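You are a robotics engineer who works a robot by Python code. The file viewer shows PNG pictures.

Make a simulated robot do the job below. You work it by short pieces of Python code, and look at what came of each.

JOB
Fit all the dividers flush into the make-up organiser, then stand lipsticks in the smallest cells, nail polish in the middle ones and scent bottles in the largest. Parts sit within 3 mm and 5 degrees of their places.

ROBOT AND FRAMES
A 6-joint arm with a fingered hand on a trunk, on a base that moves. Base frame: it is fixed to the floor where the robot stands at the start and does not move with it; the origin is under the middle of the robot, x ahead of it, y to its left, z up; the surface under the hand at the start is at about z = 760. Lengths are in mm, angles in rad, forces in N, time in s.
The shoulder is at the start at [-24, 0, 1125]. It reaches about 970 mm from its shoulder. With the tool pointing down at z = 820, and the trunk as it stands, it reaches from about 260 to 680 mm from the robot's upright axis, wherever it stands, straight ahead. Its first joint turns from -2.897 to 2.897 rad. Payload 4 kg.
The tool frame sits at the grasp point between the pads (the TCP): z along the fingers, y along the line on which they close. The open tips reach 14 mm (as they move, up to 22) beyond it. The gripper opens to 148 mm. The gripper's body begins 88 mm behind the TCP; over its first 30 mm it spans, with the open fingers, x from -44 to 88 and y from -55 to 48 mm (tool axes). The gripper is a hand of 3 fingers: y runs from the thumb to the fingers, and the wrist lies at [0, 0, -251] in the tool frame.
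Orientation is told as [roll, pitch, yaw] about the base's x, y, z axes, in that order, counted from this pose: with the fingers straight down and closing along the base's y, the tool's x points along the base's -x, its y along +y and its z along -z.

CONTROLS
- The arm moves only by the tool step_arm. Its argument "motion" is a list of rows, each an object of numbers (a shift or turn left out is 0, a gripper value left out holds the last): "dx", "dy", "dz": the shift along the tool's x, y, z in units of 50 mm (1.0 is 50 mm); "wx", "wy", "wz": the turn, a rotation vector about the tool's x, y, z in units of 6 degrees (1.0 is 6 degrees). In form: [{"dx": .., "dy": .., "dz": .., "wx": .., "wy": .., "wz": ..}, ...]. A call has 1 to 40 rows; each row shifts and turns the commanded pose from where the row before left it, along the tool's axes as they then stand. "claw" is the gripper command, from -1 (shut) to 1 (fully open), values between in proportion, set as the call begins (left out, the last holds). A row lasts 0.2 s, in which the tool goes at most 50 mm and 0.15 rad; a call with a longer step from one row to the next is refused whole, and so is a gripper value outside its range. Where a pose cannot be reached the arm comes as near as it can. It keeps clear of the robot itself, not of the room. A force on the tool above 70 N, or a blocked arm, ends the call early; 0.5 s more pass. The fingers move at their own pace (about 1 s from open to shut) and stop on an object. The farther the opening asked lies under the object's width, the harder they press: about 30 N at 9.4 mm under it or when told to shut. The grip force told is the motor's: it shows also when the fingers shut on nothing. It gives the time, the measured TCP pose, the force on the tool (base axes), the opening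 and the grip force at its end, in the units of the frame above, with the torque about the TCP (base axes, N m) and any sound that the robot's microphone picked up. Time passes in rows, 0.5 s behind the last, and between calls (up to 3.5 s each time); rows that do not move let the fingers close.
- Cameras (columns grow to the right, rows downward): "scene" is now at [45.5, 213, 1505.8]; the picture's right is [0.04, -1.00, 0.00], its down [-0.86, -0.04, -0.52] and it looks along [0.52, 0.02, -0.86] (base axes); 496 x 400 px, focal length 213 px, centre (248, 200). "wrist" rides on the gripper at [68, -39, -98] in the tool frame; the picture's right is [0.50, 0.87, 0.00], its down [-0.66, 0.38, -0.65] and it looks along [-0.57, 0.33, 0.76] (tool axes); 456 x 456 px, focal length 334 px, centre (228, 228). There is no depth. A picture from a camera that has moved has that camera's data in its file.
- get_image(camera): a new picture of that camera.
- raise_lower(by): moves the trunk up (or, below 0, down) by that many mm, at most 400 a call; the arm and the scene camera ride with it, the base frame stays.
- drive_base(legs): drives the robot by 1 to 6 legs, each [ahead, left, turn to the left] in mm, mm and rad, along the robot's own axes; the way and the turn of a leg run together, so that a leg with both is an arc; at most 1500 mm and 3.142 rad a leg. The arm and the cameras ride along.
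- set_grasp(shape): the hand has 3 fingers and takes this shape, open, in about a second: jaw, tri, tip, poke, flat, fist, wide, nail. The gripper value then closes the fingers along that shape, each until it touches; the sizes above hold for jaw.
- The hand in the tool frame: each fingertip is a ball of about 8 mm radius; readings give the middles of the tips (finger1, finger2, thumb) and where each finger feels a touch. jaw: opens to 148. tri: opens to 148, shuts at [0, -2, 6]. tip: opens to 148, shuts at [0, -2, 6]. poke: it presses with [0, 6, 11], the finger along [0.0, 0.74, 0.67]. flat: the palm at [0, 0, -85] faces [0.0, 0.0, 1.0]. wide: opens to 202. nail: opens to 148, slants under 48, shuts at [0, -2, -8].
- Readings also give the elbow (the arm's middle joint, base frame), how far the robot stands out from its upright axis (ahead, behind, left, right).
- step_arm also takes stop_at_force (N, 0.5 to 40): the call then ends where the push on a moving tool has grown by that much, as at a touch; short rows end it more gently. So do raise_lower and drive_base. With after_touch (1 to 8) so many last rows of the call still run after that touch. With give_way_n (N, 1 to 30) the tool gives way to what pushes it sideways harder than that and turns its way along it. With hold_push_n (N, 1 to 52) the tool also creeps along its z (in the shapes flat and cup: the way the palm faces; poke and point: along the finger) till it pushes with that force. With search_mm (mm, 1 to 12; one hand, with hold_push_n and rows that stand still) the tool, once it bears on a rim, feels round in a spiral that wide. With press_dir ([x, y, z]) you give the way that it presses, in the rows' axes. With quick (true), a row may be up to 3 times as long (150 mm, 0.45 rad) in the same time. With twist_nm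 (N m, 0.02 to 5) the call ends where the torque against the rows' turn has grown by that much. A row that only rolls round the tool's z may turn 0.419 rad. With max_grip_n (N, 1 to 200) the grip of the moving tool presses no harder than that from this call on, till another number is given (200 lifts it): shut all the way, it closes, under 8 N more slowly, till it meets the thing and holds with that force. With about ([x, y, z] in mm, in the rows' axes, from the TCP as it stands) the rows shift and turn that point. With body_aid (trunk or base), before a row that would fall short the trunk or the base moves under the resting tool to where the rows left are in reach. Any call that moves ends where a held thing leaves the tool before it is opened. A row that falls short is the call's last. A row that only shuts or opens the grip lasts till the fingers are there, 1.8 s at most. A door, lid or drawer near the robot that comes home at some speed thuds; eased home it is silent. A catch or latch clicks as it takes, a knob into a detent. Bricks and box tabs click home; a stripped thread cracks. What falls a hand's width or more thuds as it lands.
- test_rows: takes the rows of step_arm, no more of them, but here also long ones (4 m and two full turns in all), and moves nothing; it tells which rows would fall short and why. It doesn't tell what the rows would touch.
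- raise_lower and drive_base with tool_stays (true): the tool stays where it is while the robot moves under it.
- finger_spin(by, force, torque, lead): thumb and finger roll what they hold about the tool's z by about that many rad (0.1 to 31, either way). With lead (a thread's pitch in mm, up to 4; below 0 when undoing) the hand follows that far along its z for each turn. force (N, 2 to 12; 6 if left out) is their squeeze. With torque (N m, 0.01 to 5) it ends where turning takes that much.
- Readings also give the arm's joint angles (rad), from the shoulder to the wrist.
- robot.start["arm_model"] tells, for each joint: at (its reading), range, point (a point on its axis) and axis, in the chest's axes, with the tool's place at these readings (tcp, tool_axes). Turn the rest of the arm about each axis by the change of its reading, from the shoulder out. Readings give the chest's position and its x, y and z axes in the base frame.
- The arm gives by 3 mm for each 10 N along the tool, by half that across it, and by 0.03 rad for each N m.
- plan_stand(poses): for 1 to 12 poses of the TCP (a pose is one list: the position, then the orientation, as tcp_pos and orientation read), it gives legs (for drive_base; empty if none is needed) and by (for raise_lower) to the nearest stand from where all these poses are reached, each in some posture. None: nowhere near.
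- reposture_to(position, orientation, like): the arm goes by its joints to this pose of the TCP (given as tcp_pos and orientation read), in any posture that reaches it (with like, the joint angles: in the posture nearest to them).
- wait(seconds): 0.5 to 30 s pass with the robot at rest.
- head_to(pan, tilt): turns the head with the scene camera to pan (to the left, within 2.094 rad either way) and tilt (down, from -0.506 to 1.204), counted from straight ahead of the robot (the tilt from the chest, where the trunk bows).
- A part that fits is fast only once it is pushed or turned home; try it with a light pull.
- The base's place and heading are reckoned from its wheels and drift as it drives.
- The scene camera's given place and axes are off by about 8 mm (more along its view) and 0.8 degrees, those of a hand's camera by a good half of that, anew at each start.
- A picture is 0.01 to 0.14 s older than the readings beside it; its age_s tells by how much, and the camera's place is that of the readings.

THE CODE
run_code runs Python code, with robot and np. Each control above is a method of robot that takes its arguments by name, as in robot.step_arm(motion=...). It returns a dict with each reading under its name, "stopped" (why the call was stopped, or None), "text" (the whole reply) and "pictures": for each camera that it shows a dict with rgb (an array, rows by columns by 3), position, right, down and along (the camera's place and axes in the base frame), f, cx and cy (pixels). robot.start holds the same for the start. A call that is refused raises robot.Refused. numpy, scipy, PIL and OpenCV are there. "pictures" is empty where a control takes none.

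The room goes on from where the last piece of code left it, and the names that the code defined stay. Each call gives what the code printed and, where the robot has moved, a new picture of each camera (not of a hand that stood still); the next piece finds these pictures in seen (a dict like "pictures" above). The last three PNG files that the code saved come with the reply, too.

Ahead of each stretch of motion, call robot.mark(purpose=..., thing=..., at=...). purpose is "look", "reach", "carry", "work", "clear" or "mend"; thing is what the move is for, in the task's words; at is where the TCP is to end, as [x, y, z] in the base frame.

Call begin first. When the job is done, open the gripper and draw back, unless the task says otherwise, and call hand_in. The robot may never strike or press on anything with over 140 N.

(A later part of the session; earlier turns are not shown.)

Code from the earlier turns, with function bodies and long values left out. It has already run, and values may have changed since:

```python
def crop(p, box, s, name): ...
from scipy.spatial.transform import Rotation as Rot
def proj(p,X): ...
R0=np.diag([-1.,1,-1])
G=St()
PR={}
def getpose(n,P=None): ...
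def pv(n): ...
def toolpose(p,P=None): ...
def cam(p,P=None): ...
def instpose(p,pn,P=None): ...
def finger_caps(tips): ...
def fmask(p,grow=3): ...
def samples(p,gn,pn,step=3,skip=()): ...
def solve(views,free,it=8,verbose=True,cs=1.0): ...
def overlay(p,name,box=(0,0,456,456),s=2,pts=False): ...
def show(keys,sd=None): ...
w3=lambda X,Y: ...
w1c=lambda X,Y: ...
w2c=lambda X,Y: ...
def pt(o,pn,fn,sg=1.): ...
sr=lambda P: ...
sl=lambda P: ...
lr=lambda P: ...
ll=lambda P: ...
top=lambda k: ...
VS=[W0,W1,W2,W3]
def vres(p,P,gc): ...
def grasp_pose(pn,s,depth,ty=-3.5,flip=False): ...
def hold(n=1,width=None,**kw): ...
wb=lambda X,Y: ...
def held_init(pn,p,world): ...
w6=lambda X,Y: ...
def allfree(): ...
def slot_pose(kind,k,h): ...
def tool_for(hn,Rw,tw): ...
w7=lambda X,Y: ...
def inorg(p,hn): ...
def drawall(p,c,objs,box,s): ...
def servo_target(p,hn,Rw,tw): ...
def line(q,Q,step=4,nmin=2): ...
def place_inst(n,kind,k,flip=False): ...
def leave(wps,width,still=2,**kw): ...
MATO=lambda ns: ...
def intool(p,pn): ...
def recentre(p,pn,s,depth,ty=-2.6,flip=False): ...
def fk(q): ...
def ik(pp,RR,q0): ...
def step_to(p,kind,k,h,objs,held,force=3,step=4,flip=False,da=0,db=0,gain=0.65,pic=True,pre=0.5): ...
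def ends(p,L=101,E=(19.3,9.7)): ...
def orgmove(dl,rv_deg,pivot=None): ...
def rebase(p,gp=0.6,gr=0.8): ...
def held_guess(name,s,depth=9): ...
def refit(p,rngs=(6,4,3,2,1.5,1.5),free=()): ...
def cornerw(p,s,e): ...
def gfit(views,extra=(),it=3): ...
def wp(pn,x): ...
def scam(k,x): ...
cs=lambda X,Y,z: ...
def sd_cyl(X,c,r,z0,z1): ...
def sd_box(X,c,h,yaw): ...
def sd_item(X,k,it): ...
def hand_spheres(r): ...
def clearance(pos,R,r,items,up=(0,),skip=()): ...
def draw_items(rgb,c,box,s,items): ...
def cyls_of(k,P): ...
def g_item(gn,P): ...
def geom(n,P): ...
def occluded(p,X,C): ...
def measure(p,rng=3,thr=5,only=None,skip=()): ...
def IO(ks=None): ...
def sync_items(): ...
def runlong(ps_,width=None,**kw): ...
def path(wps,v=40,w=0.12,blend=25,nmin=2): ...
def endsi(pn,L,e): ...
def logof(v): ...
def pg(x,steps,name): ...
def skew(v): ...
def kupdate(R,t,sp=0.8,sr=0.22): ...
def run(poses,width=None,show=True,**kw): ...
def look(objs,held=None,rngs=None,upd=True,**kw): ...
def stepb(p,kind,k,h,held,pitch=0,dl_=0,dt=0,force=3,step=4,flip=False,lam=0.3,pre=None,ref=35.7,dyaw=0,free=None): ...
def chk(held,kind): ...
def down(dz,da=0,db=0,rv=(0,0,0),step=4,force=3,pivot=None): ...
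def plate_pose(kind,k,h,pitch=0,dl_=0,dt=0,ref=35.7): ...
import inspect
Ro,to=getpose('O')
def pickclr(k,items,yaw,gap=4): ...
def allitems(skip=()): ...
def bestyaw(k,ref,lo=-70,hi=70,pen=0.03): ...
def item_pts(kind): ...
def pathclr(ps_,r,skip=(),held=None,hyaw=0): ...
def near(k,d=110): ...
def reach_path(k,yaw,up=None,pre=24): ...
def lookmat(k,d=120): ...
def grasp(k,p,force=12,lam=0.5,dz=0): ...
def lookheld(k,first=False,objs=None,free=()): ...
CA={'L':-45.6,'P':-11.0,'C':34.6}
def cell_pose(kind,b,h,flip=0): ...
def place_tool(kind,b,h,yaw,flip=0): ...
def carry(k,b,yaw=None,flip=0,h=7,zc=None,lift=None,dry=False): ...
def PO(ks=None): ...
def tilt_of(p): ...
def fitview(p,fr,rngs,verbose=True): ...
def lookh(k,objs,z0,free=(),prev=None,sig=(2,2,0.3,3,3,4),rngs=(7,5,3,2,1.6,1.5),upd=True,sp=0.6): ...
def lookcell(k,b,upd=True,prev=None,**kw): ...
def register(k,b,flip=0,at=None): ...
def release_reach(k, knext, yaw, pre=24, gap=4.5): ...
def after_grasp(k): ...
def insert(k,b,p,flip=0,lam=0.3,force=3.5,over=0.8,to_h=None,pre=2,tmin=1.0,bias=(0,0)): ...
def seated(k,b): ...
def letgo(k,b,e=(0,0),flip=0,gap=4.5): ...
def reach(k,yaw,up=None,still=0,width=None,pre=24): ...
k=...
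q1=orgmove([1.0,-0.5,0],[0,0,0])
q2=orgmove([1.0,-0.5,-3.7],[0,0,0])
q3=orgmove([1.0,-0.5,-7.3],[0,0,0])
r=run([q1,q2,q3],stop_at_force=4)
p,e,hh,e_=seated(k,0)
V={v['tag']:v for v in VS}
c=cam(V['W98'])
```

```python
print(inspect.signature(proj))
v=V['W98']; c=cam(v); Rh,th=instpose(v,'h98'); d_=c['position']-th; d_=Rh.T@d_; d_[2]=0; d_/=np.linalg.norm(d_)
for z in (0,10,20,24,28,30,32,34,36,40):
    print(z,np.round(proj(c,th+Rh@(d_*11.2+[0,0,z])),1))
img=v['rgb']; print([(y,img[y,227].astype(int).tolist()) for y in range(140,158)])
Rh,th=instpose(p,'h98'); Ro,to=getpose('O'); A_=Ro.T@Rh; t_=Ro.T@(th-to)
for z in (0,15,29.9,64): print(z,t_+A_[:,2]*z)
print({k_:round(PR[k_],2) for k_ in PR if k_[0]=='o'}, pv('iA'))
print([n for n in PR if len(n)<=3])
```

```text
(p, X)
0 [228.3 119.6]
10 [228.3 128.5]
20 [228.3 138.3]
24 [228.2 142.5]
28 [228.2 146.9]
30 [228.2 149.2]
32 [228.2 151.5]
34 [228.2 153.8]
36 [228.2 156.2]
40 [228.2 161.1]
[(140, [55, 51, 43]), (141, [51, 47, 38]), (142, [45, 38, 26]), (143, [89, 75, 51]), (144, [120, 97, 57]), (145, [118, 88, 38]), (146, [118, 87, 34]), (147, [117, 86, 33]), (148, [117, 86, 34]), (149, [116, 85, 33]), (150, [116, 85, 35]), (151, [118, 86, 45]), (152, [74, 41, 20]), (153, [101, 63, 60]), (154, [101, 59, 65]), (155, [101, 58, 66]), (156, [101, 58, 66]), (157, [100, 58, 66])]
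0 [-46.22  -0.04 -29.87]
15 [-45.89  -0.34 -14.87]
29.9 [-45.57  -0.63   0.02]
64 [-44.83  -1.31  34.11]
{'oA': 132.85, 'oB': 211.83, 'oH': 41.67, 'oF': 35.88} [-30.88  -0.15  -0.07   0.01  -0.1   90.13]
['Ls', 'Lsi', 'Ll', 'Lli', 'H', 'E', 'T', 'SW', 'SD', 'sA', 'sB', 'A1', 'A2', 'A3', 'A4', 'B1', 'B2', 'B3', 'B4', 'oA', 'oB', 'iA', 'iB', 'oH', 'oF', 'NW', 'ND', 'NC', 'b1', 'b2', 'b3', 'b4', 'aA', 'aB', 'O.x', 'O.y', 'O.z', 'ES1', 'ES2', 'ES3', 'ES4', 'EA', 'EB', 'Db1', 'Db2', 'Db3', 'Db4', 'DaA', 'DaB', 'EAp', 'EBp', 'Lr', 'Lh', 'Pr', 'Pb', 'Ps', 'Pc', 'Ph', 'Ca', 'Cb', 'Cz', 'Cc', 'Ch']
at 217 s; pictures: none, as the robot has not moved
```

```python
Ro,to=getpose('O'); X=to+Ro@np.array([-55,0,-35.9]); out=[]
for v in VS:
    try: c=cam(v)
    except Exception as ex: continue
    cp=Ro.T@(c['position']-to); uv=proj(c,X)
    if np.linalg.norm(cp[:2])<250 and cp[0]>-70 and 0<uv[0]<456 and 0<uv[1]<456: out.append((v['tag'],np.round(cp),np.round(uv)))
for o in out: print(o)
```

```text
('W14', array([-48., 190., 190.]), array([ 80., 185.]))
('W15', array([-60.,  68., 135.]), array([183., 113.]))
('W16', array([-63.,  66., 132.]), array([187., 116.]))
('W17', array([-63.,  67., 116.]), array([183., 129.]))
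('W18', array([-63.,  66., 107.]), array([181., 134.]))
('W19', array([-63.,  70., 103.]), array([180., 132.]))
('W20', array([-63.,  74.,  99.]), array([178., 131.]))
('W21', array([-63.,  76.,  86.]), array([172., 144.]))
('W22', array([-66.,  68., 123.]), array([175., 118.]))
('W26', array([-46., -93., 156.]), array([403.,  47.]))
('W27', array([-45., -94., 134.]), array([425.,  66.]))
('W28', array([-43., -93., 115.]), array([446.,  73.]))
('W29', array([-46., -95., 113.]), array([453.,  74.]))
('W30', array([-57., -95., 113.]), array([455.,  65.]))
('W35', array([-52., -67., 152.]), array([358.,  19.]))
('W42', array([ 41.,  51., 140.]), array([234., 175.]))
('W43', array([ 41.,  51., 131.]), array([235., 185.]))
('W44', array([ 39.,  52., 119.]), array([237., 197.]))
('W45', array([ 41.,  52., 115.]), array([238., 194.]))
('W46', array([ 41.,  52., 108.]), array([236., 206.]))
('W47', array([ 41.,  52., 106.]), array([236., 204.]))
('W48', array([ 45.,  52., 104.]), array([239., 203.]))
('W49', array([ 45.,  52., 104.]), array([239., 202.]))
('W50', array([ 45.,  52., 104.]), array([239., 202.]))
('W51', array([ 45.,  51., 104.]), array([238., 202.]))
('W52', array([ 46.,  51., 134.]), array([239., 173.]))
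('W53', array([ 94.,  56., 129.]), array([189., 247.]))
('W54', array([ 94.,  57., 103.]), array([188., 276.]))
('W56', array([ 94.,  57., 103.]), array([188., 276.]))
('W57', array([ 98.,  50., 101.]), array([189., 273.]))
('W58', array([ 97.,  52., 101.]), array([188., 274.]))
('W59', array([ 98.,  52., 101.]), array([188., 274.]))
('W60', array([ 99.,  52., 101.]), array([190., 273.]))
('W61', array([101.,  52.,  90.]), array([189., 281.]))
('W62', array([ 92.,  55., 131.]), array([188., 247.]))
('W66', array([ 42., -76., 139.]), array([311., 192.]))
('W67', array([ 39., -77., 131.]), array([315., 195.]))
('W68', array([ 40., -76., 114.]), array([321., 212.]))
('W69', array([ 39., -76., 105.]), array([323., 222.]))
('W70', array([ 39., -75., 100.]), array([325., 231.]))
('W71', array([ 38., -76.,  93.]), array([326., 240.]))
('W72', array([ 44., -75., 132.]), array([306., 192.]))
at 217 s; pictures: none, as the robot has not moved
```

```python
from PIL import Image, ImageDraw
V={v['tag']:v for v in VS}
def zoomat(tag,loc,half=50,s=9,name='a.png',marks=(),gain=1.6):
    v=V[tag]; c=cam(v); uv=proj(c,to+Ro@np.array(loc,float)); x0,y0=int(uv[0]-half),int(uv[1]-half)
    im=Image.fromarray(np.clip(np.asarray(v['rgb'],float)*gain,0,255).astype(np.uint8)).crop((x0,y0,x0+2*half,y0+2*half)).resize((2*half*s,2*half*s),Image.BICUBIC)
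    D=ImageDraw.Draw(im)
    for m in marks:
        u=(np.array(proj(c,to+Ro@np.array(m,float)))+0.5-[x0,y0])*s; D.ellipse([u[0]-2,u[1]-2,u[0]+2,u[1]+2],fill=(255,0,0))
    im.save(name)
mk=[(-58.6,b_,h_) for b_ in(-18,0,18) for h_ in(0,-30,-35.9)]
zoomat('W44',(-55,0,-20),60,8,'a.png',mk); zoomat('W27',(-55,0,-20),50,8,'b.png',mk); zoomat('W66',(-55,0,-20),60,8,'c.png',mk)
```

```text
at 217 s; pictures: a.png, b.png, c.png
```

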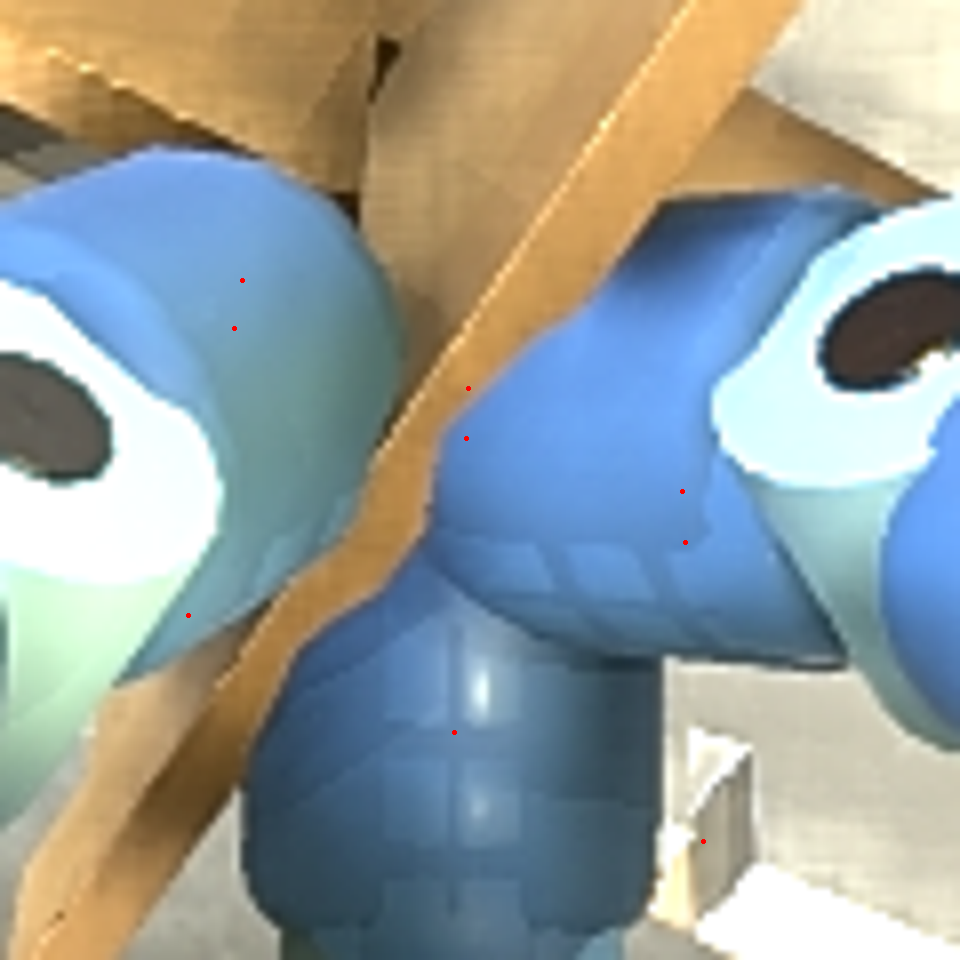

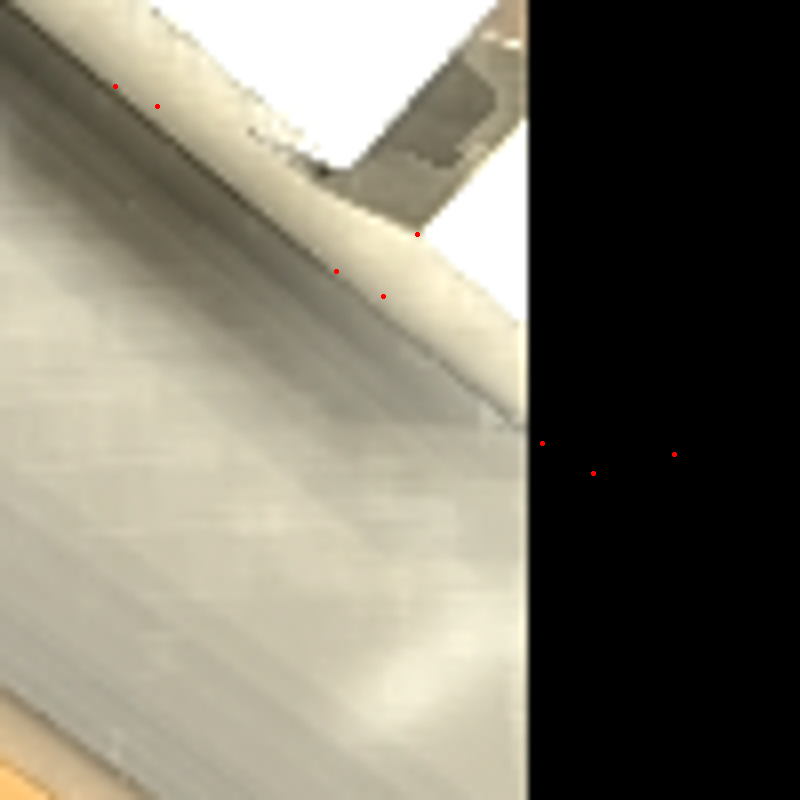

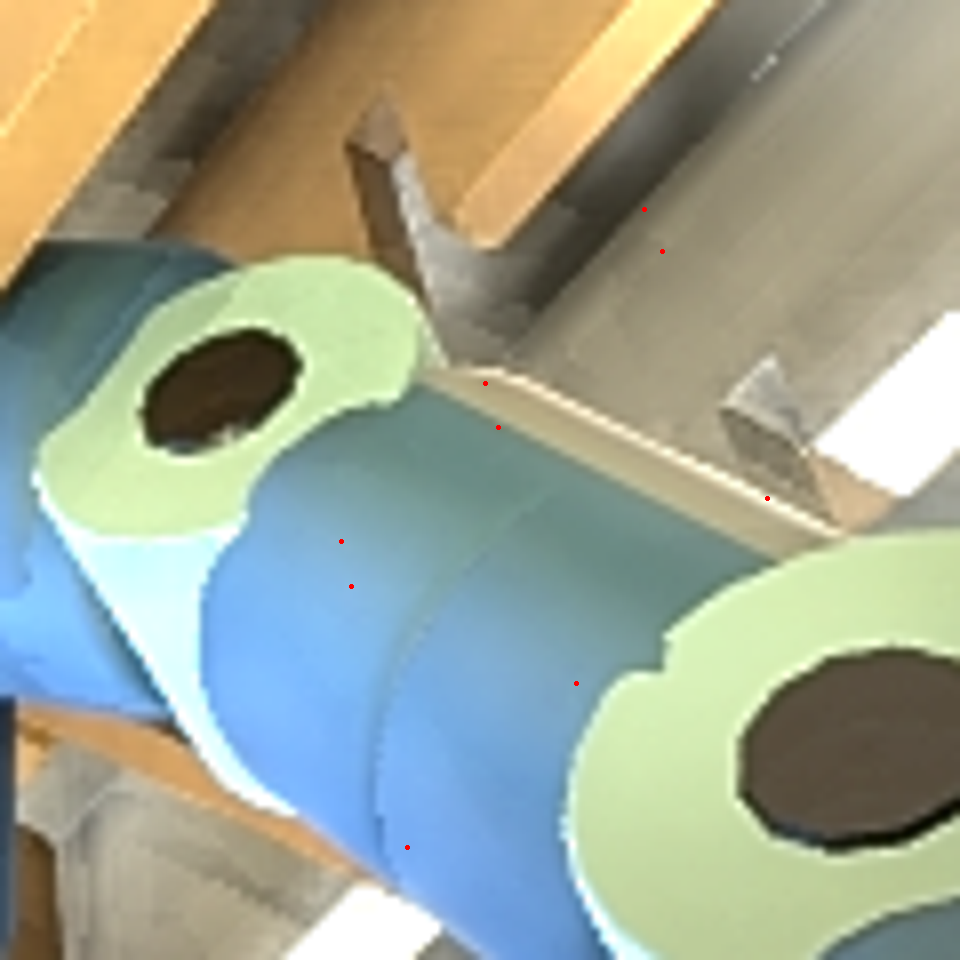

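```python
F0=np.array(G.r['contact_force'])
q1=orgmove([0,0,-2.0],[0,0,0])
r=run([q1,q1,q1]); print('   F org',Ro.T@np.array(r['contact_force']),'M org',Ro.T@np.array(r['moment']))
Fs=[];Ms=[]
for i in range(12):
    g_=robot.get_image(camera='wrist')
    if 'contact_force' in g_: Fs.append(g_['contact_force']); Ms.append(g_['moment'])
if Fs: print(Ro.T@np.mean(Fs,0),Ro.T@np.mean(Ms,0),np.std(Fs,0))
p,e,hh,e_=seated(k,0)
```

```text
t 217.6 stop None | pos [565.0, -175.0, 841.2] ori [  0.11   0.17 -37.24] | F [0.0, -0.6, -0.9] M [0.0, -0.03, 0.01] | w 20.1 gf 12.0
    mean force: [0.3, 0.6, -0.18]
    fingertips: [[14.3, 6.9, 4.9], [-13.8, 7.8, 5.2], [0.8, -16.2, 4.5]]
    touch: [[8.8, 5.6, 5.2], [-10.3, 5.6, 4.9], [-0.3, -11.2, 4.7]]
   F org [-0.23 -0.55 -0.9 ] M org [-0.01 -0.03  0.01]
   seated? err a,b [-0.69 -0.08] over floor 3.39 eul [ -0.3    1.67 -53.8 ]
at 218 s; pictures: scene, wrist, a.png
```

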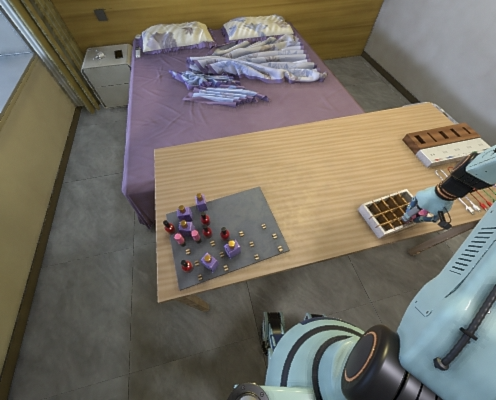

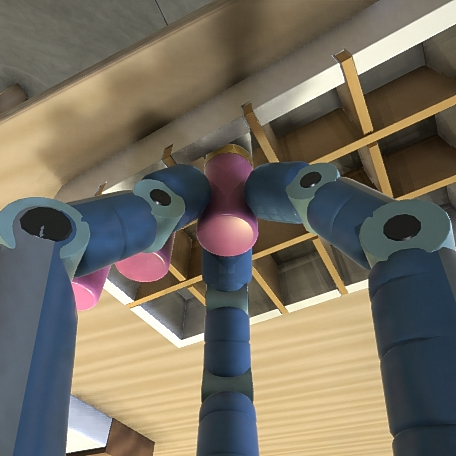

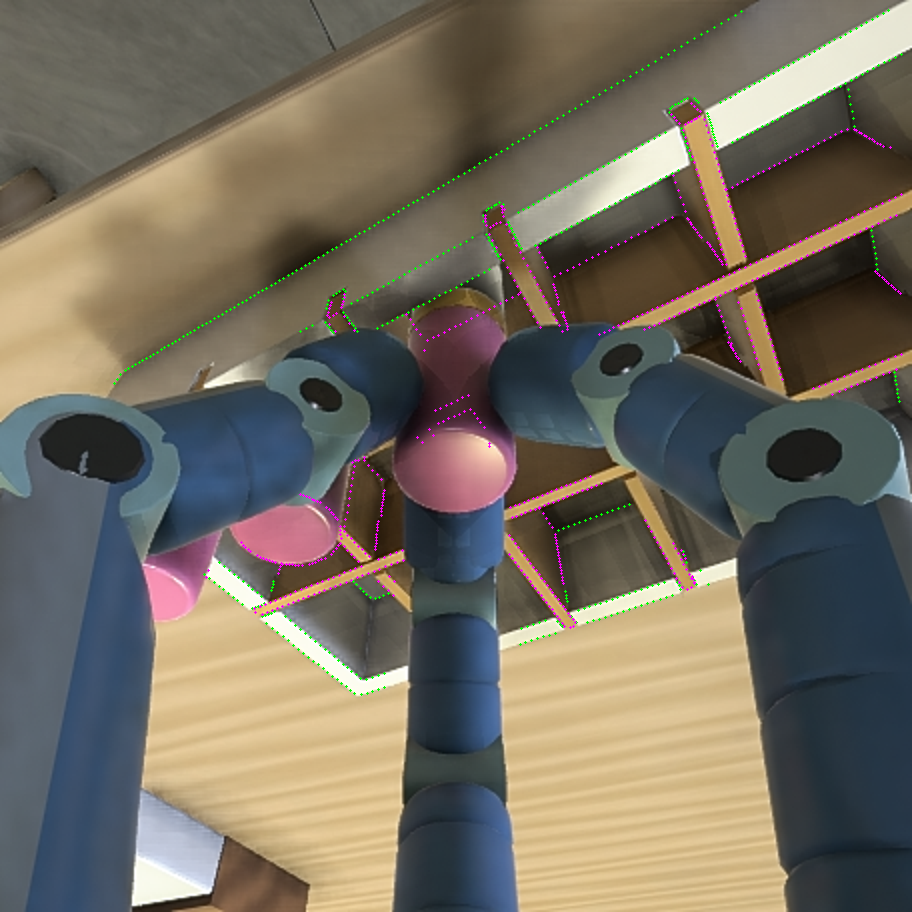

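```python
q1=orgmove([0.3,0,-3.0],[0,0,0])
r=run([q1]); print('   F org',Ro.T@np.array(r['contact_force']))
p,e,hh,e_=seated(k,0)
```

```text
t 218.1 stop None | pos [565.8, -175.8, 838.4] ori [  0.     0.17 -37.24] | F [0.1, -0.2, -0.2] M [0.0, 0.01, 0.02] | w 20.1 gf 11.9
    fingertips: [[13.6, 8.3, 3.8], [-13.8, 7.8, 5.2], [0.8, -16.2, 4.5]]
    touch: [[8.7, 6.1, 4.7], [-10.3, 5.5, 5.3], [0.2, -10.3, 4.7]]
   F org [ 0.02 -0.22 -0.2 ]
   seated? err a,b [-0.17 -1.16] over floor -0.03 eul [ -0.33   1.69 -53.83]
at 218 s; pictures: scene, wrist, a.png
```

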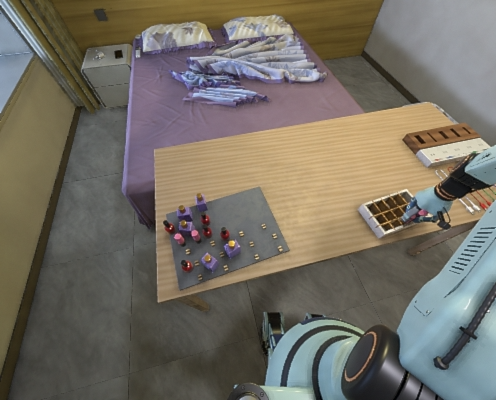

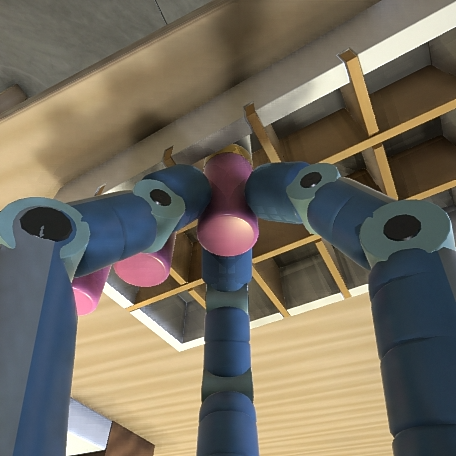

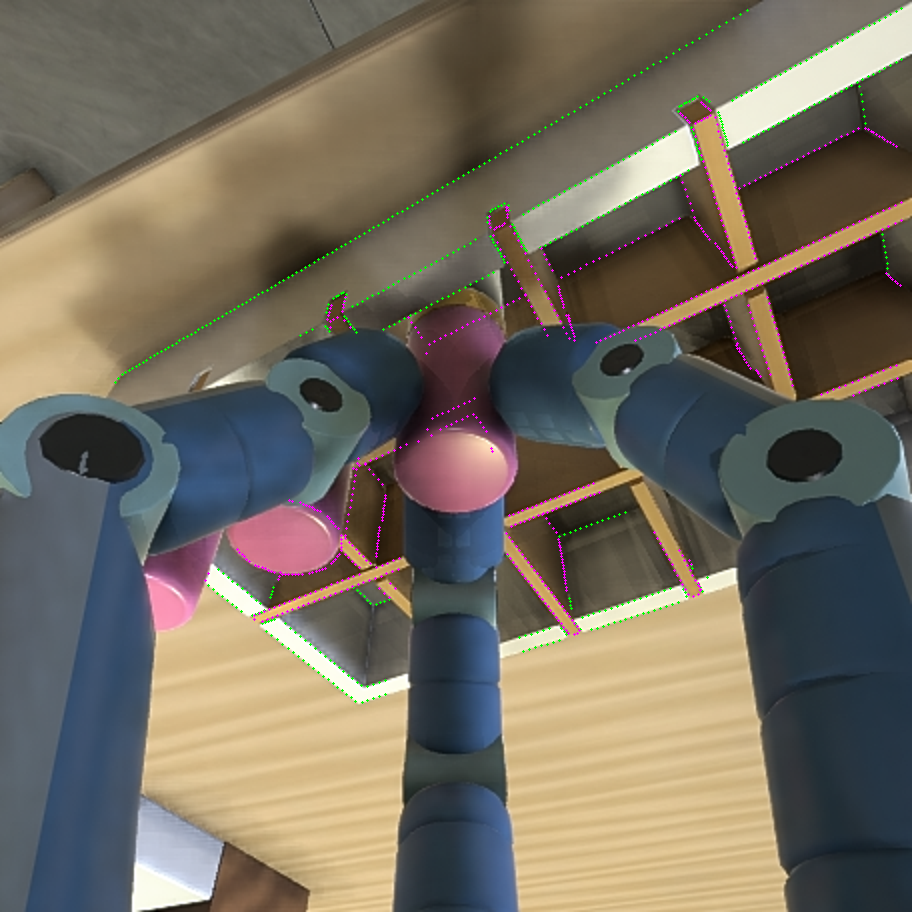

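```python
p=letgo(k,0,e)
for j in('L2','L3'): print(j,bestyaw(j,-37.4))
assert np.abs(pv('i'+k)[:2]-[CA['L'],0]).max()<2.3
k='L3'; yaw=bestyaw(k,-37.4)[0]
r=reach(k,yaw,up=32)
p=lookmat(k)
```

```text
t 219.4 stop None | pos [565.9, -175.8, 838.9] ori [  0.     0.17 -37.24] | F [1.0, 0.0, 0.9] M [0.02, -0.01, -0.01] | w 31.3 gf 0.0
    mean force: [-0.08, -0.15, -0.08]
    fingertips: [[19.6, 12.0, 5.4], [-20.3, 10.8, 6.1], [-0.1, -23.5, 5.9]]
   stands at err [-0.33 -1.09] yaw 0.0
L2 (np.float64(-86.4), 9.087968620664054, 'L3')
L3 (np.float64(-20.400000000000006), 11.2063679907736, 'C3')
L3 yaw -20.400000000000006 rows 22 clear ((3.1, 'L1', 0), (99, None, None))
t 224.3 stop None | pos [466.7, 586.2, 863.1] ori [  0.17   0.11 -20.51] | F [0.8, 0.7, -0.1] M [0.02, -0.01, -0.02] | w 31.0 gf 0.1
    fingertips: [[21.2, 12.3, 5.8], [-20.3, 10.8, 6.1], [0.0, -24.8, 6.1]]
fit [('W104', 641, 0.19)]
W104 view corr [-0.08  0.31  0.01 -0.01  0.04 -0.01]
   err [ 0.09  3.47 -0.32] [ 0.17  0.11 -0.12]
   L2 [449.2 638.2 769.2   0. ] moved [-0.6 -1.7]
   L3 [464.3 583.7 769.2   0. ] moved [-1.5  1.3]
   P1 [499.5 694.  769.2   0. ] moved [1.1 1.8]
   P2 [540.5 566.3 769.2   0. ] moved [ 1.2 -1.1]
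   P3 [490.4 551.9 769.2   0. ] moved [0.9 0.1]
   P4 [484.3 484.7 769.2   0. ] moved [ 1.3 -1.5]
   P5 [364.3 601.8 769.2   0. ] moved [-1.3  0.7]
   C2 [555.4 646.4 769.2 104.2] moved [-0.4  1.1]
   C3 [495.7 627.3 769.2  92.5] moved [-0.3  1.2]
   C4 [379.2 527.1 769.2  56. ] moved [-0.8  1.9]
target in tool (array([ 0.42, -2.81, 93.68]), np.float64(159.47987297883319))
at 224 s; pictures: scene, wrist, b.png, a.png
```

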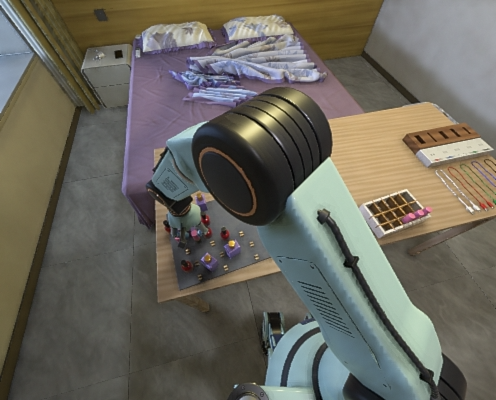

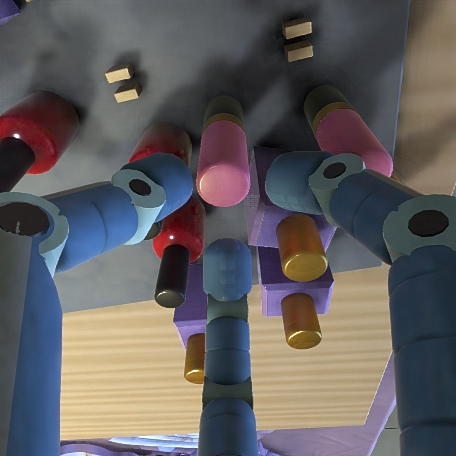

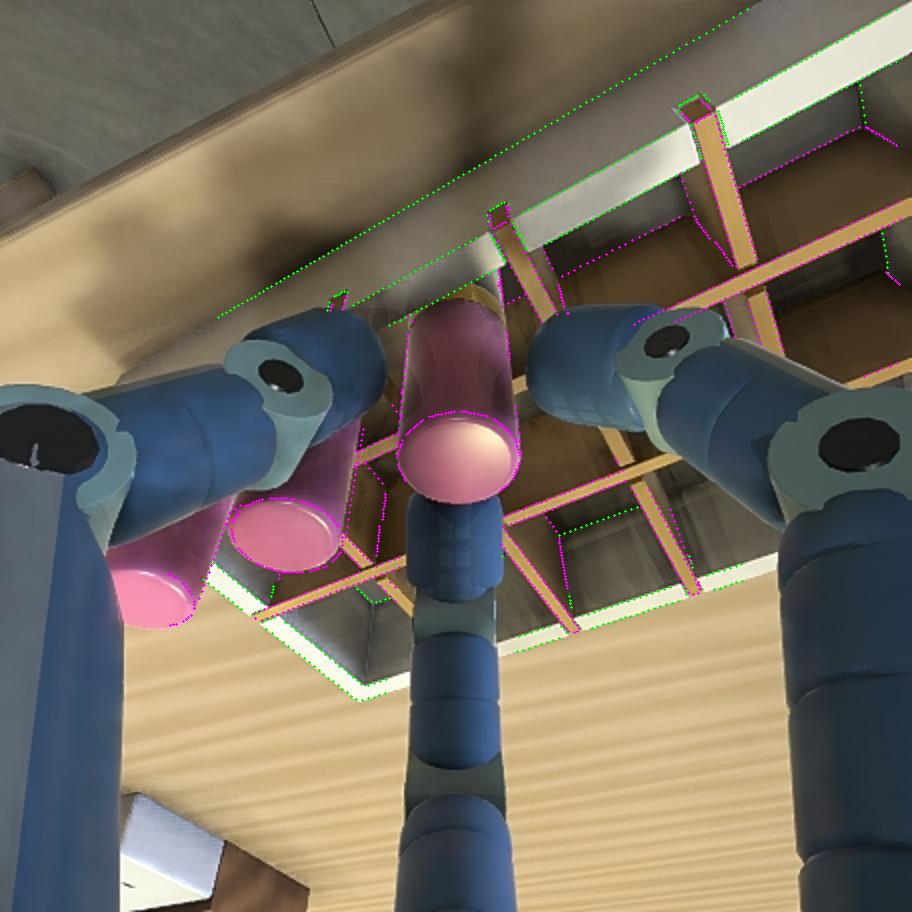

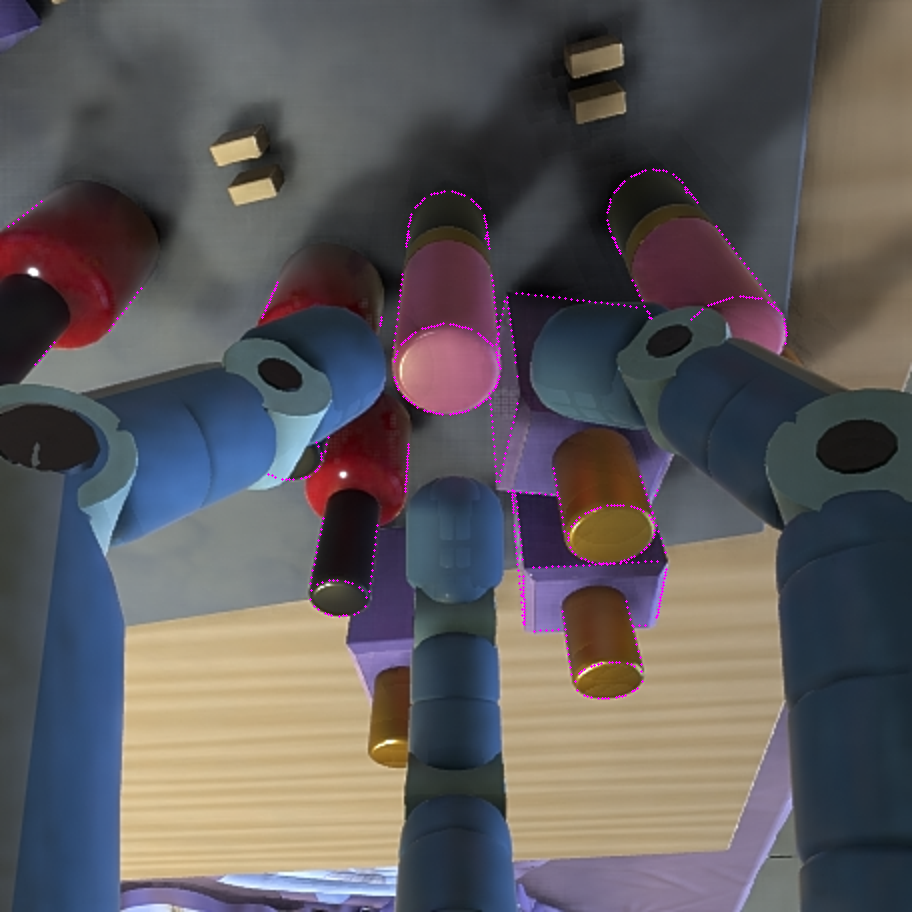

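```python
r=grasp(k,p,lam=0.4)
p=after_grasp(k)
assert 15<r['width']<24
r=carry(k,40,-37.4,lift=106)
p=lookcell(k,40)
```

```text
clear ((9.3, 'L2', 2), (99, None, None))
t 225.3 stop None | pos [466.1, 584.3, 839.5] ori [  0.11   0.23 -20.57] | F [-0.6, 0.3, 0.1] M [-0.01, 0.0, 0.04] | w 31.0 gf 0.0
    fingertips: [[21.2, 12.3, 5.8], [-20.3, 10.8, 6.1], [0.0, -24.8, 6.1]]
t 226.6 stop None | pos [466.0, 584.1, 839.6] ori [  0.11   0.23 -20.57] | F [-0.3, -0.1, -0.3] M [0.0, 0.01, -0.02] | w 15.6 gf 8.7
    mean force: [0.04, -0.07, 0.4]
    fingertips: [[15.3, 9.6, 6.2], [-14.5, 8.8, 6.6], [-0.1, -13.9, 5.7]]
    touch: [[9.8, 6.3, 5.8], [-9.8, 6.2, 6.1], [0.2, -9.5, 6.1]]
   tips radii [18.06 16.96 13.9 ] mean [0.23 1.5  6.17]
fit [('W105', 544, 0.22)]
W105 corr [-0.94  0.32 -0.37  0.09  0.1  -0.02] err [0.48 0.7  0.44] [ 0.27  0.26 -0.16]
  held [ -0.17   0.82 -69.76  -0.72   0.38   2.08] sd [0.21, 0.19, 0.26, 0.17, 0.19, 2.16]
   base now [464.6 584.9 769.9] was [464.3 583.7 769.2] tilt [0.84 0.29]
rows 24 clear hand/item ((15.7, 'L2', 0), (13.8, 'P3', 1))
t 231.9 stop None | pos [547.0, -141.1, 881.6] ori [  0.8   -0.46 -37.53] | F [-0.2, -0.3, -0.6] M [0.01, 0.01, 0.01] | w 15.9 gf 8.4
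    fingertips: [[15.3, 9.6, 6.2], [-15.4, 7.3, 5.0], [-0.1, -13.9, 5.7]]
    touch: [[9.4, 7.0, 6.0], [-9.7, 6.7, 5.3], [-0.6, -8.8, 5.5]]
fit [('W106', 1142, 0.19)]
W106 corr [-0.06 -1.07  0.98  0.1   0.05  0.1 ] err [-2.8  -3.06  0.53] [ 0.08 -0.03 -0.02]
  held [  1.09   1.29 -69.99  -0.87   0.62   4.75] sd [0.13, 0.1, 0.27, 0.11, 0.12, 1.74]
   base error a,b [-2.65 -2.54] h 7.32 tilt [ 0.2  -0.14] yaw -55.24
at 232 s; pictures: scene, wrist, a.png
```

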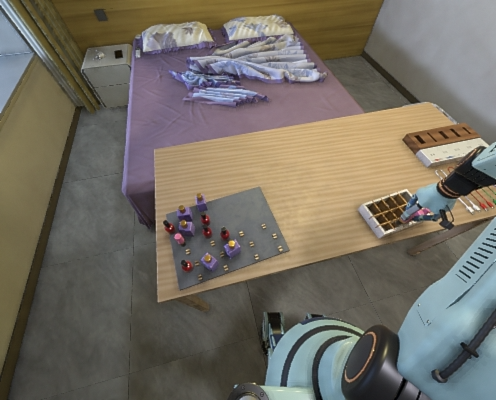

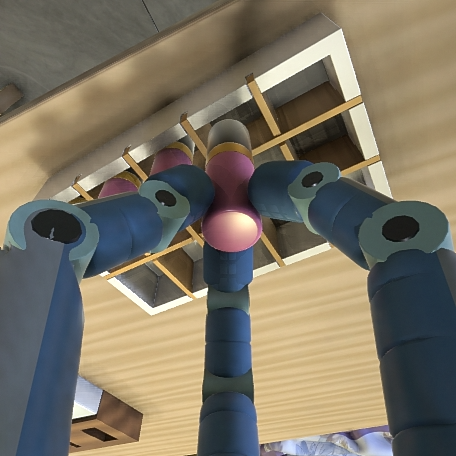

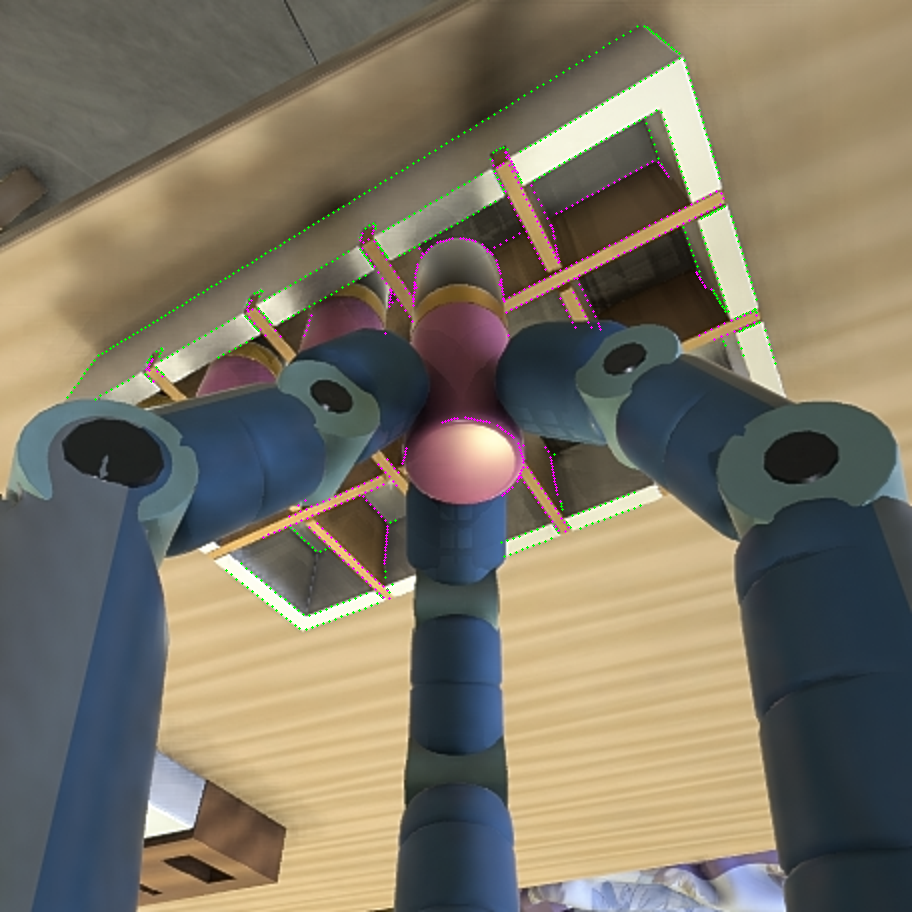

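```python
def insert(k,b,p,flip=0,lam=0.3,force=6,over=0.0,to_h=None,pre=2,tmin=1.0,bias=(0,0),zref=10):
    kind=k[0]; yaw=np.rad2deg(np.arctan2(G.R[1,1],G.R[0,1]))-90; hh=(-PR['oF']-over) if to_h is None else to_h
    q,Q=place_tool(kind,b,hh,yaw,flip); R,t=toolpose(p); Ro=getpose('O')[0]
    dr=Rot.from_matrix(Q@R.T).as_rotvec()
    if np.linalg.norm(dr[:2])<np.deg2rad(tmin): dr[:2]=0
    if abs(dr[2])<np.deg2rad(0.4): dr[2]=0
    Rd=Rot.from_rotvec(dr).as_matrix(); Rh,th=getpose(G.h); tw=cell_pose(kind,b,hh)[1]+Ro@np.r_[bias,0]
    ax=Rd@R@R0@Rh[:,2]; tw=tw-np.r_[ax[:2]*zref,0]
    q=tw-Rd@R@R0@th; q=q-lam*(t-G.p); Q=Rd@G.R
    print('resid',np.round(Ro.T@(t-G.p),2),'cmd delta org',np.round(Ro.T@(q-G.p),2),'rot',np.round(Ro.T@np.rad2deg(dr),2))
    ps_=[(np.r_[q[:2],G.p[2]-pre*0.6],Q)] if np.linalg.norm((q-G.p)[:2])>1.5 else []
    a=np.r_[q[:2],G.p[2]-pre*(1.6 if ps_ else 1)]; n=max(int(np.ceil((a[2]-q[2])/5)),1)
    ps_+=[(a,Q)]+[(a+(q-a)*j/n,Q) for j in range(1,n+1)]
    r=run(ps_,stop_at_force=force); print('   F org',Ro.T@np.array(r['contact_force']))
    return r
r=insert(k,40,p,tmin=2.5)
p,e,hh,e_=seated(k,40)
if np.abs(e).max()<1.5 and hh<1.5:
    p=letgo(k,40,e)
    assert np.abs(pv('i'+k)[:2]-[CA['L'],40]).max()<2.3
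    k='L2'; yaw=bestyaw(k,-37.4)[0]
    r=reach(k,yaw,up=32)
    p=lookmat(k)
```

```text
resid [-1.48 -0.83  0.22] cmd delta org [  1.58   1.98 -43.04] rot [0. 0. 0.]
t 234.4 stop None | pos [551.3, -137.6, 840.0] ori [  0.8   -0.46 -37.53] | F [-0.6, 0.3, 0.7] M [-0.02, 0.02, -0.01] | w 15.9 gf 8.5
    fingertips: [[15.3, 9.6, 6.2], [-15.4, 7.3, 5.0], [-0.1, -13.9, 5.7]]
    touch: [[9.1, 7.0, 6.9], [-10.1, 5.5, 5.1], [0.0, -9.2, 6.5]]
   F org [-0.44  0.51  0.7 ]
   seated? err a,b [1.86 0.29] over floor 0.69 eul [ -0.09   0.18 -55.29]
at 234 s; pictures: scene, wrist, a.png
```

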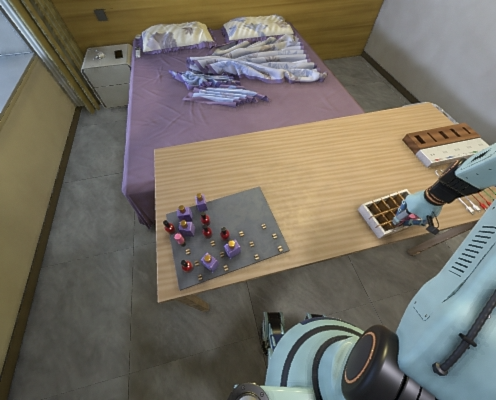

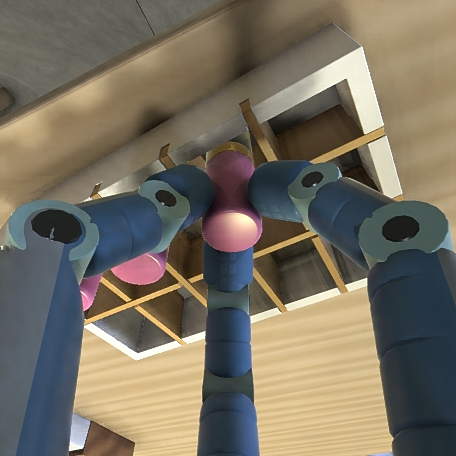

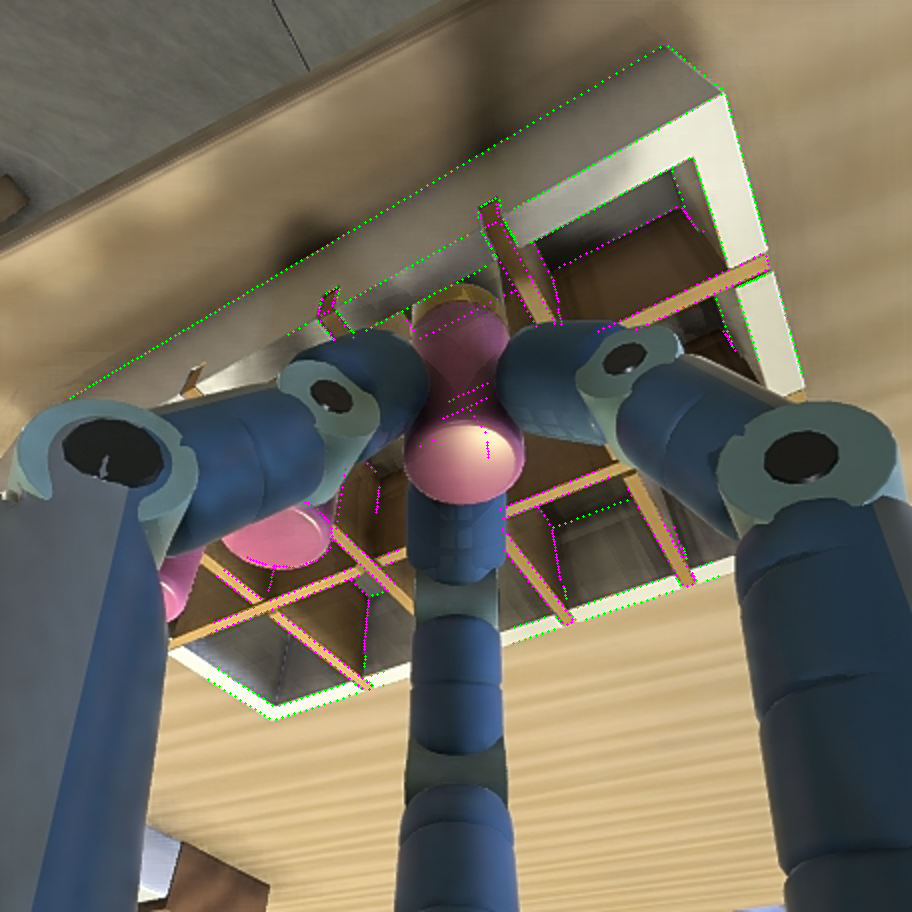

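```python
r=run([orgmove([-1.3,0,-0.6],[0,0,0])])
p,e,hh,e_=seated(k,40)
p=letgo(k,40,e)
assert np.abs(pv('i'+k)[:2]-[CA['L'],40]).max()<2.0
k='L2'; yaw=bestyaw(k,-37.4)[0]
r=reach(k,yaw,up=32)
p=lookmat(k)
```

```text
t 235.1 stop None | pos [548.9, -136.3, 838.5] ori [  0.8   -0.46 -37.53] | F [0.2, 1.0, 3.2] M [-0.01, 0.01, 0.04] | w 16.0 gf 12.2
    fingertips: [[14.1, 9.3, 6.8], [-15.4, 7.3, 5.0], [-0.1, -13.9, 5.7]]
    touch: [[9.0, 6.9, 5.6], [-9.5, 5.6, 4.5], [0.4, -9.2, 6.3]]
   seated? err a,b [1.   0.59] over floor 0.52 eul [ -0.11   0.13 -55.29]
t 236.0 stop None | pos [547.9, -137.7, 838.6] ori [  0.8   -0.46 -37.53] | F [0.7, 0.4, 0.0] M [0.02, -0.01, -0.02] | w 32.6 gf 0.1
    mean force: [0.14, -0.1, 1.27]
    fingertips: [[20.1, 11.4, 5.3], [-20.5, 11.9, 6.1], [0.3, -23.8, 6.2]]
   stands at err [1.98 0.32] yaw 0.0
L2 yaw -92.4 rows 22 clear ((0.6, 'L3', 0), (99, None, None))
t 240.9 stop None | pos [450.8, 639.2, 862.6] ori [  0.    -0.11 -92.48] | F [0.5, -0.6, -0.2] M [-0.01, -0.02, 0.02] | w 32.4 gf 0.1
    fingertips: [[21.2, 11.7, 5.5], [-19.5, 11.9, 4.8], [0.3, -23.8, 6.2]]
fit [('W110', 522, 0.21)]
W110 view corr [-0.05  0.4  -0.74 -0.05 -0.12 -0.  ]
   err [ 1.33  0.67 -1.72] [-0.1  -0.1  -0.06]
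   L2 [449.3 637.6 769.2   0. ] moved [ 0.1 -0.6]
   P1 [499.2 692.3 769.2   0. ] moved [-0.3 -1.7]
   P2 [540.3 565.3 769.2   0. ] moved [-0.2 -1. ]
   P3 [490.2 552.9 769.2   0. ] moved [-0.3  1. ]
   P5 [364.1 599.3 769.2   0. ] moved [-0.2 -2.5]
   C2 [555.3 645.9 769.2 104.1] moved [-0.  -0.5]
   C3 [495.9 627.  769.2  92.1] moved [ 0.2 -0.3]
target in tool (array([-1.17, -1.3 , 92.28]), np.float64(87.54156139680937))
at 241 s; pictures: scene, wrist, b.png, a.png
```

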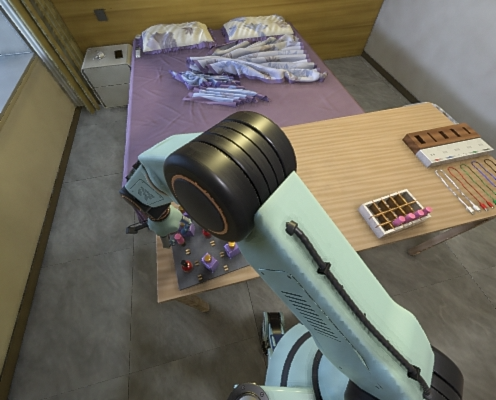

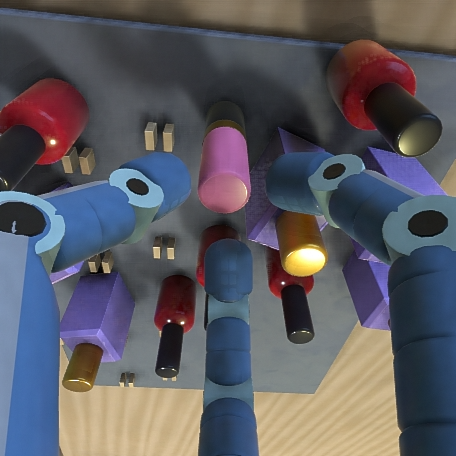

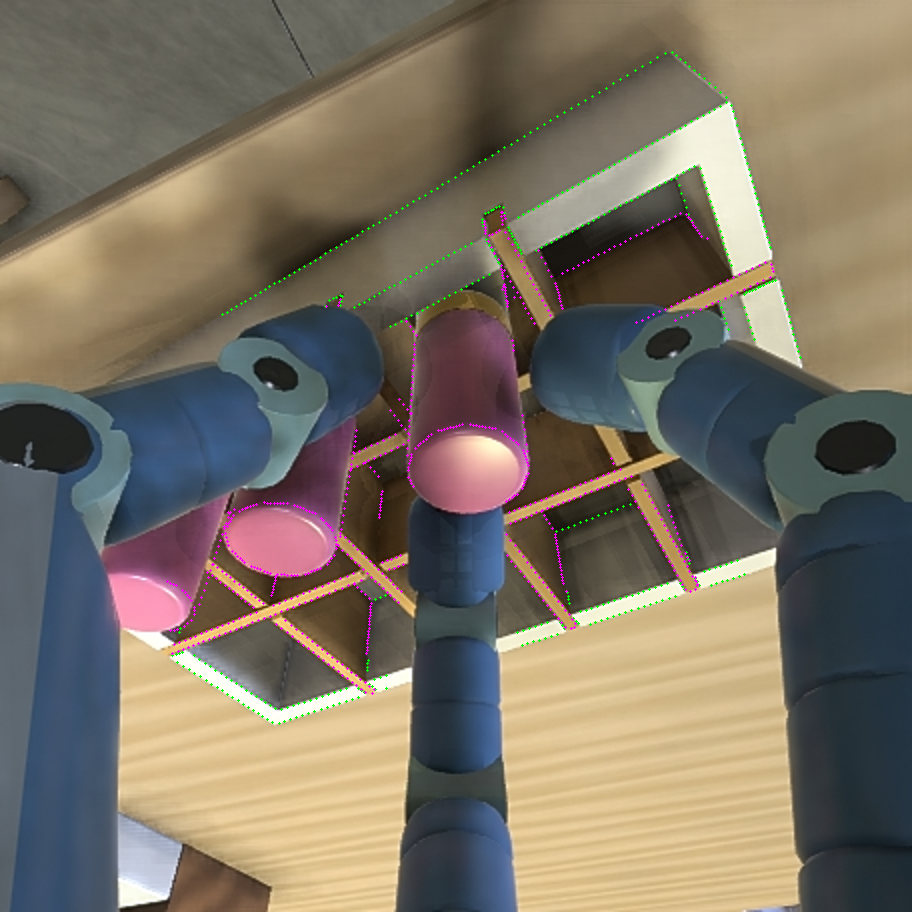

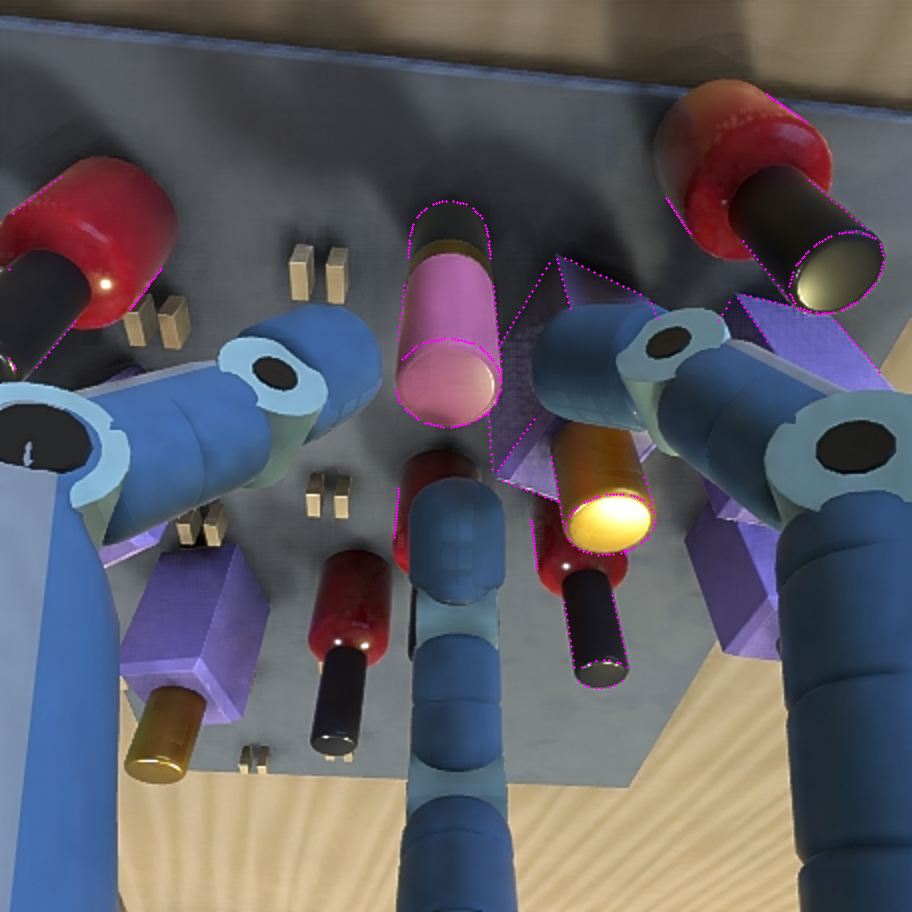

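```python
r=grasp(k,p,lam=0.6)
p=after_grasp(k)
assert 14<r['width']<24
r=carry(k,80,-37.4,lift=106)
p=lookcell(k,80)
```

```text
clear ((12.8, 'C3', 2), (99, None, None))
t 241.9 stop None | pos [451.2, 637.6, 840.0] ori [  0.     0.   -92.48] | F [-0.3, 0.3, 0.5] M [-0.05, 0.03, 0.04] | w 32.4 gf 0.0
    fingertips: [[21.2, 11.7, 5.5], [-19.5, 11.9, 4.8], [0.3, -23.8, 6.2]]
t 243.2 stop None | pos [450.7, 637.6, 840.0] ori [  0.     0.   -92.48] | F [0.0, 0.2, -1.0] M [-0.01, -0.01, 0.0] | w 18.6 gf 11.9
    mean force: [0.03, 0.3, 0.19]
    fingertips: [[12.5, 7.9, 4.8], [-13.6, 7.6, 5.6], [-0.8, -16.4, 4.9]]
    touch: [[9.5, 6.0, 5.3], [-9.9, 6.2, 5.0], [-0.9, -11.1, 5.3]]
   tips radii [14.79 15.58 16.42] mean [-0.63 -0.3   5.1 ]
fit [('W111', 384, 0.25)]
W111 corr [ 0.52  0.63 -1.87 -0.11 -0.03  0.02] err [ 1.75  0.45 -1.75] [-0.13 -0.04 -0.01]
  held [  2.19   0.42 -70.24  -0.22   0.32  -1.08] sd [0.3, 0.25, 0.28, 0.22, 0.28, 2.81]
   base now [451.2 635.5 767.6] was [449.3 637.6 769.2] tilt [ 0.17 -0.2 ]
rows 24 clear hand/item ((16.1, 'C3', 0), (17.6, 'C3', 2))
t 248.5 stop None | pos [532.0, -98.2, 884.2] ori [ -0.11  -0.17 -37.53] | F [0.7, 0.5, -0.4] M [0.02, 0.06, 0.03] | w 18.7 gf 12.1
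    fingertips: [[12.5, 7.9, 4.8], [-15.0, 7.9, 4.9], [-0.8, -16.4, 4.9]]
    touch: [[8.2, 6.1, 5.5], [-9.9, 5.9, 4.7], [-0.6, -10.8, 5.1]]
fit [('W112', 917, 0.17)]
W112 corr [ 0.46 -1.1   0.09  0.02  0.05  0.06] err [-1.19 -0.16  1.52] [-0.14  0.47 -0.03]
  held [  1.73   0.32 -70.15  -1.91   2.42  -1.83] sd [0.12, 0.09, 0.27, 0.12, 0.13, 1.72]
   base error a,b [-2.07  0.71] h 8.6 tilt [ 2.96 -1.12] yaw -61.84
at 248 s; pictures: scene, wrist, a.png
```

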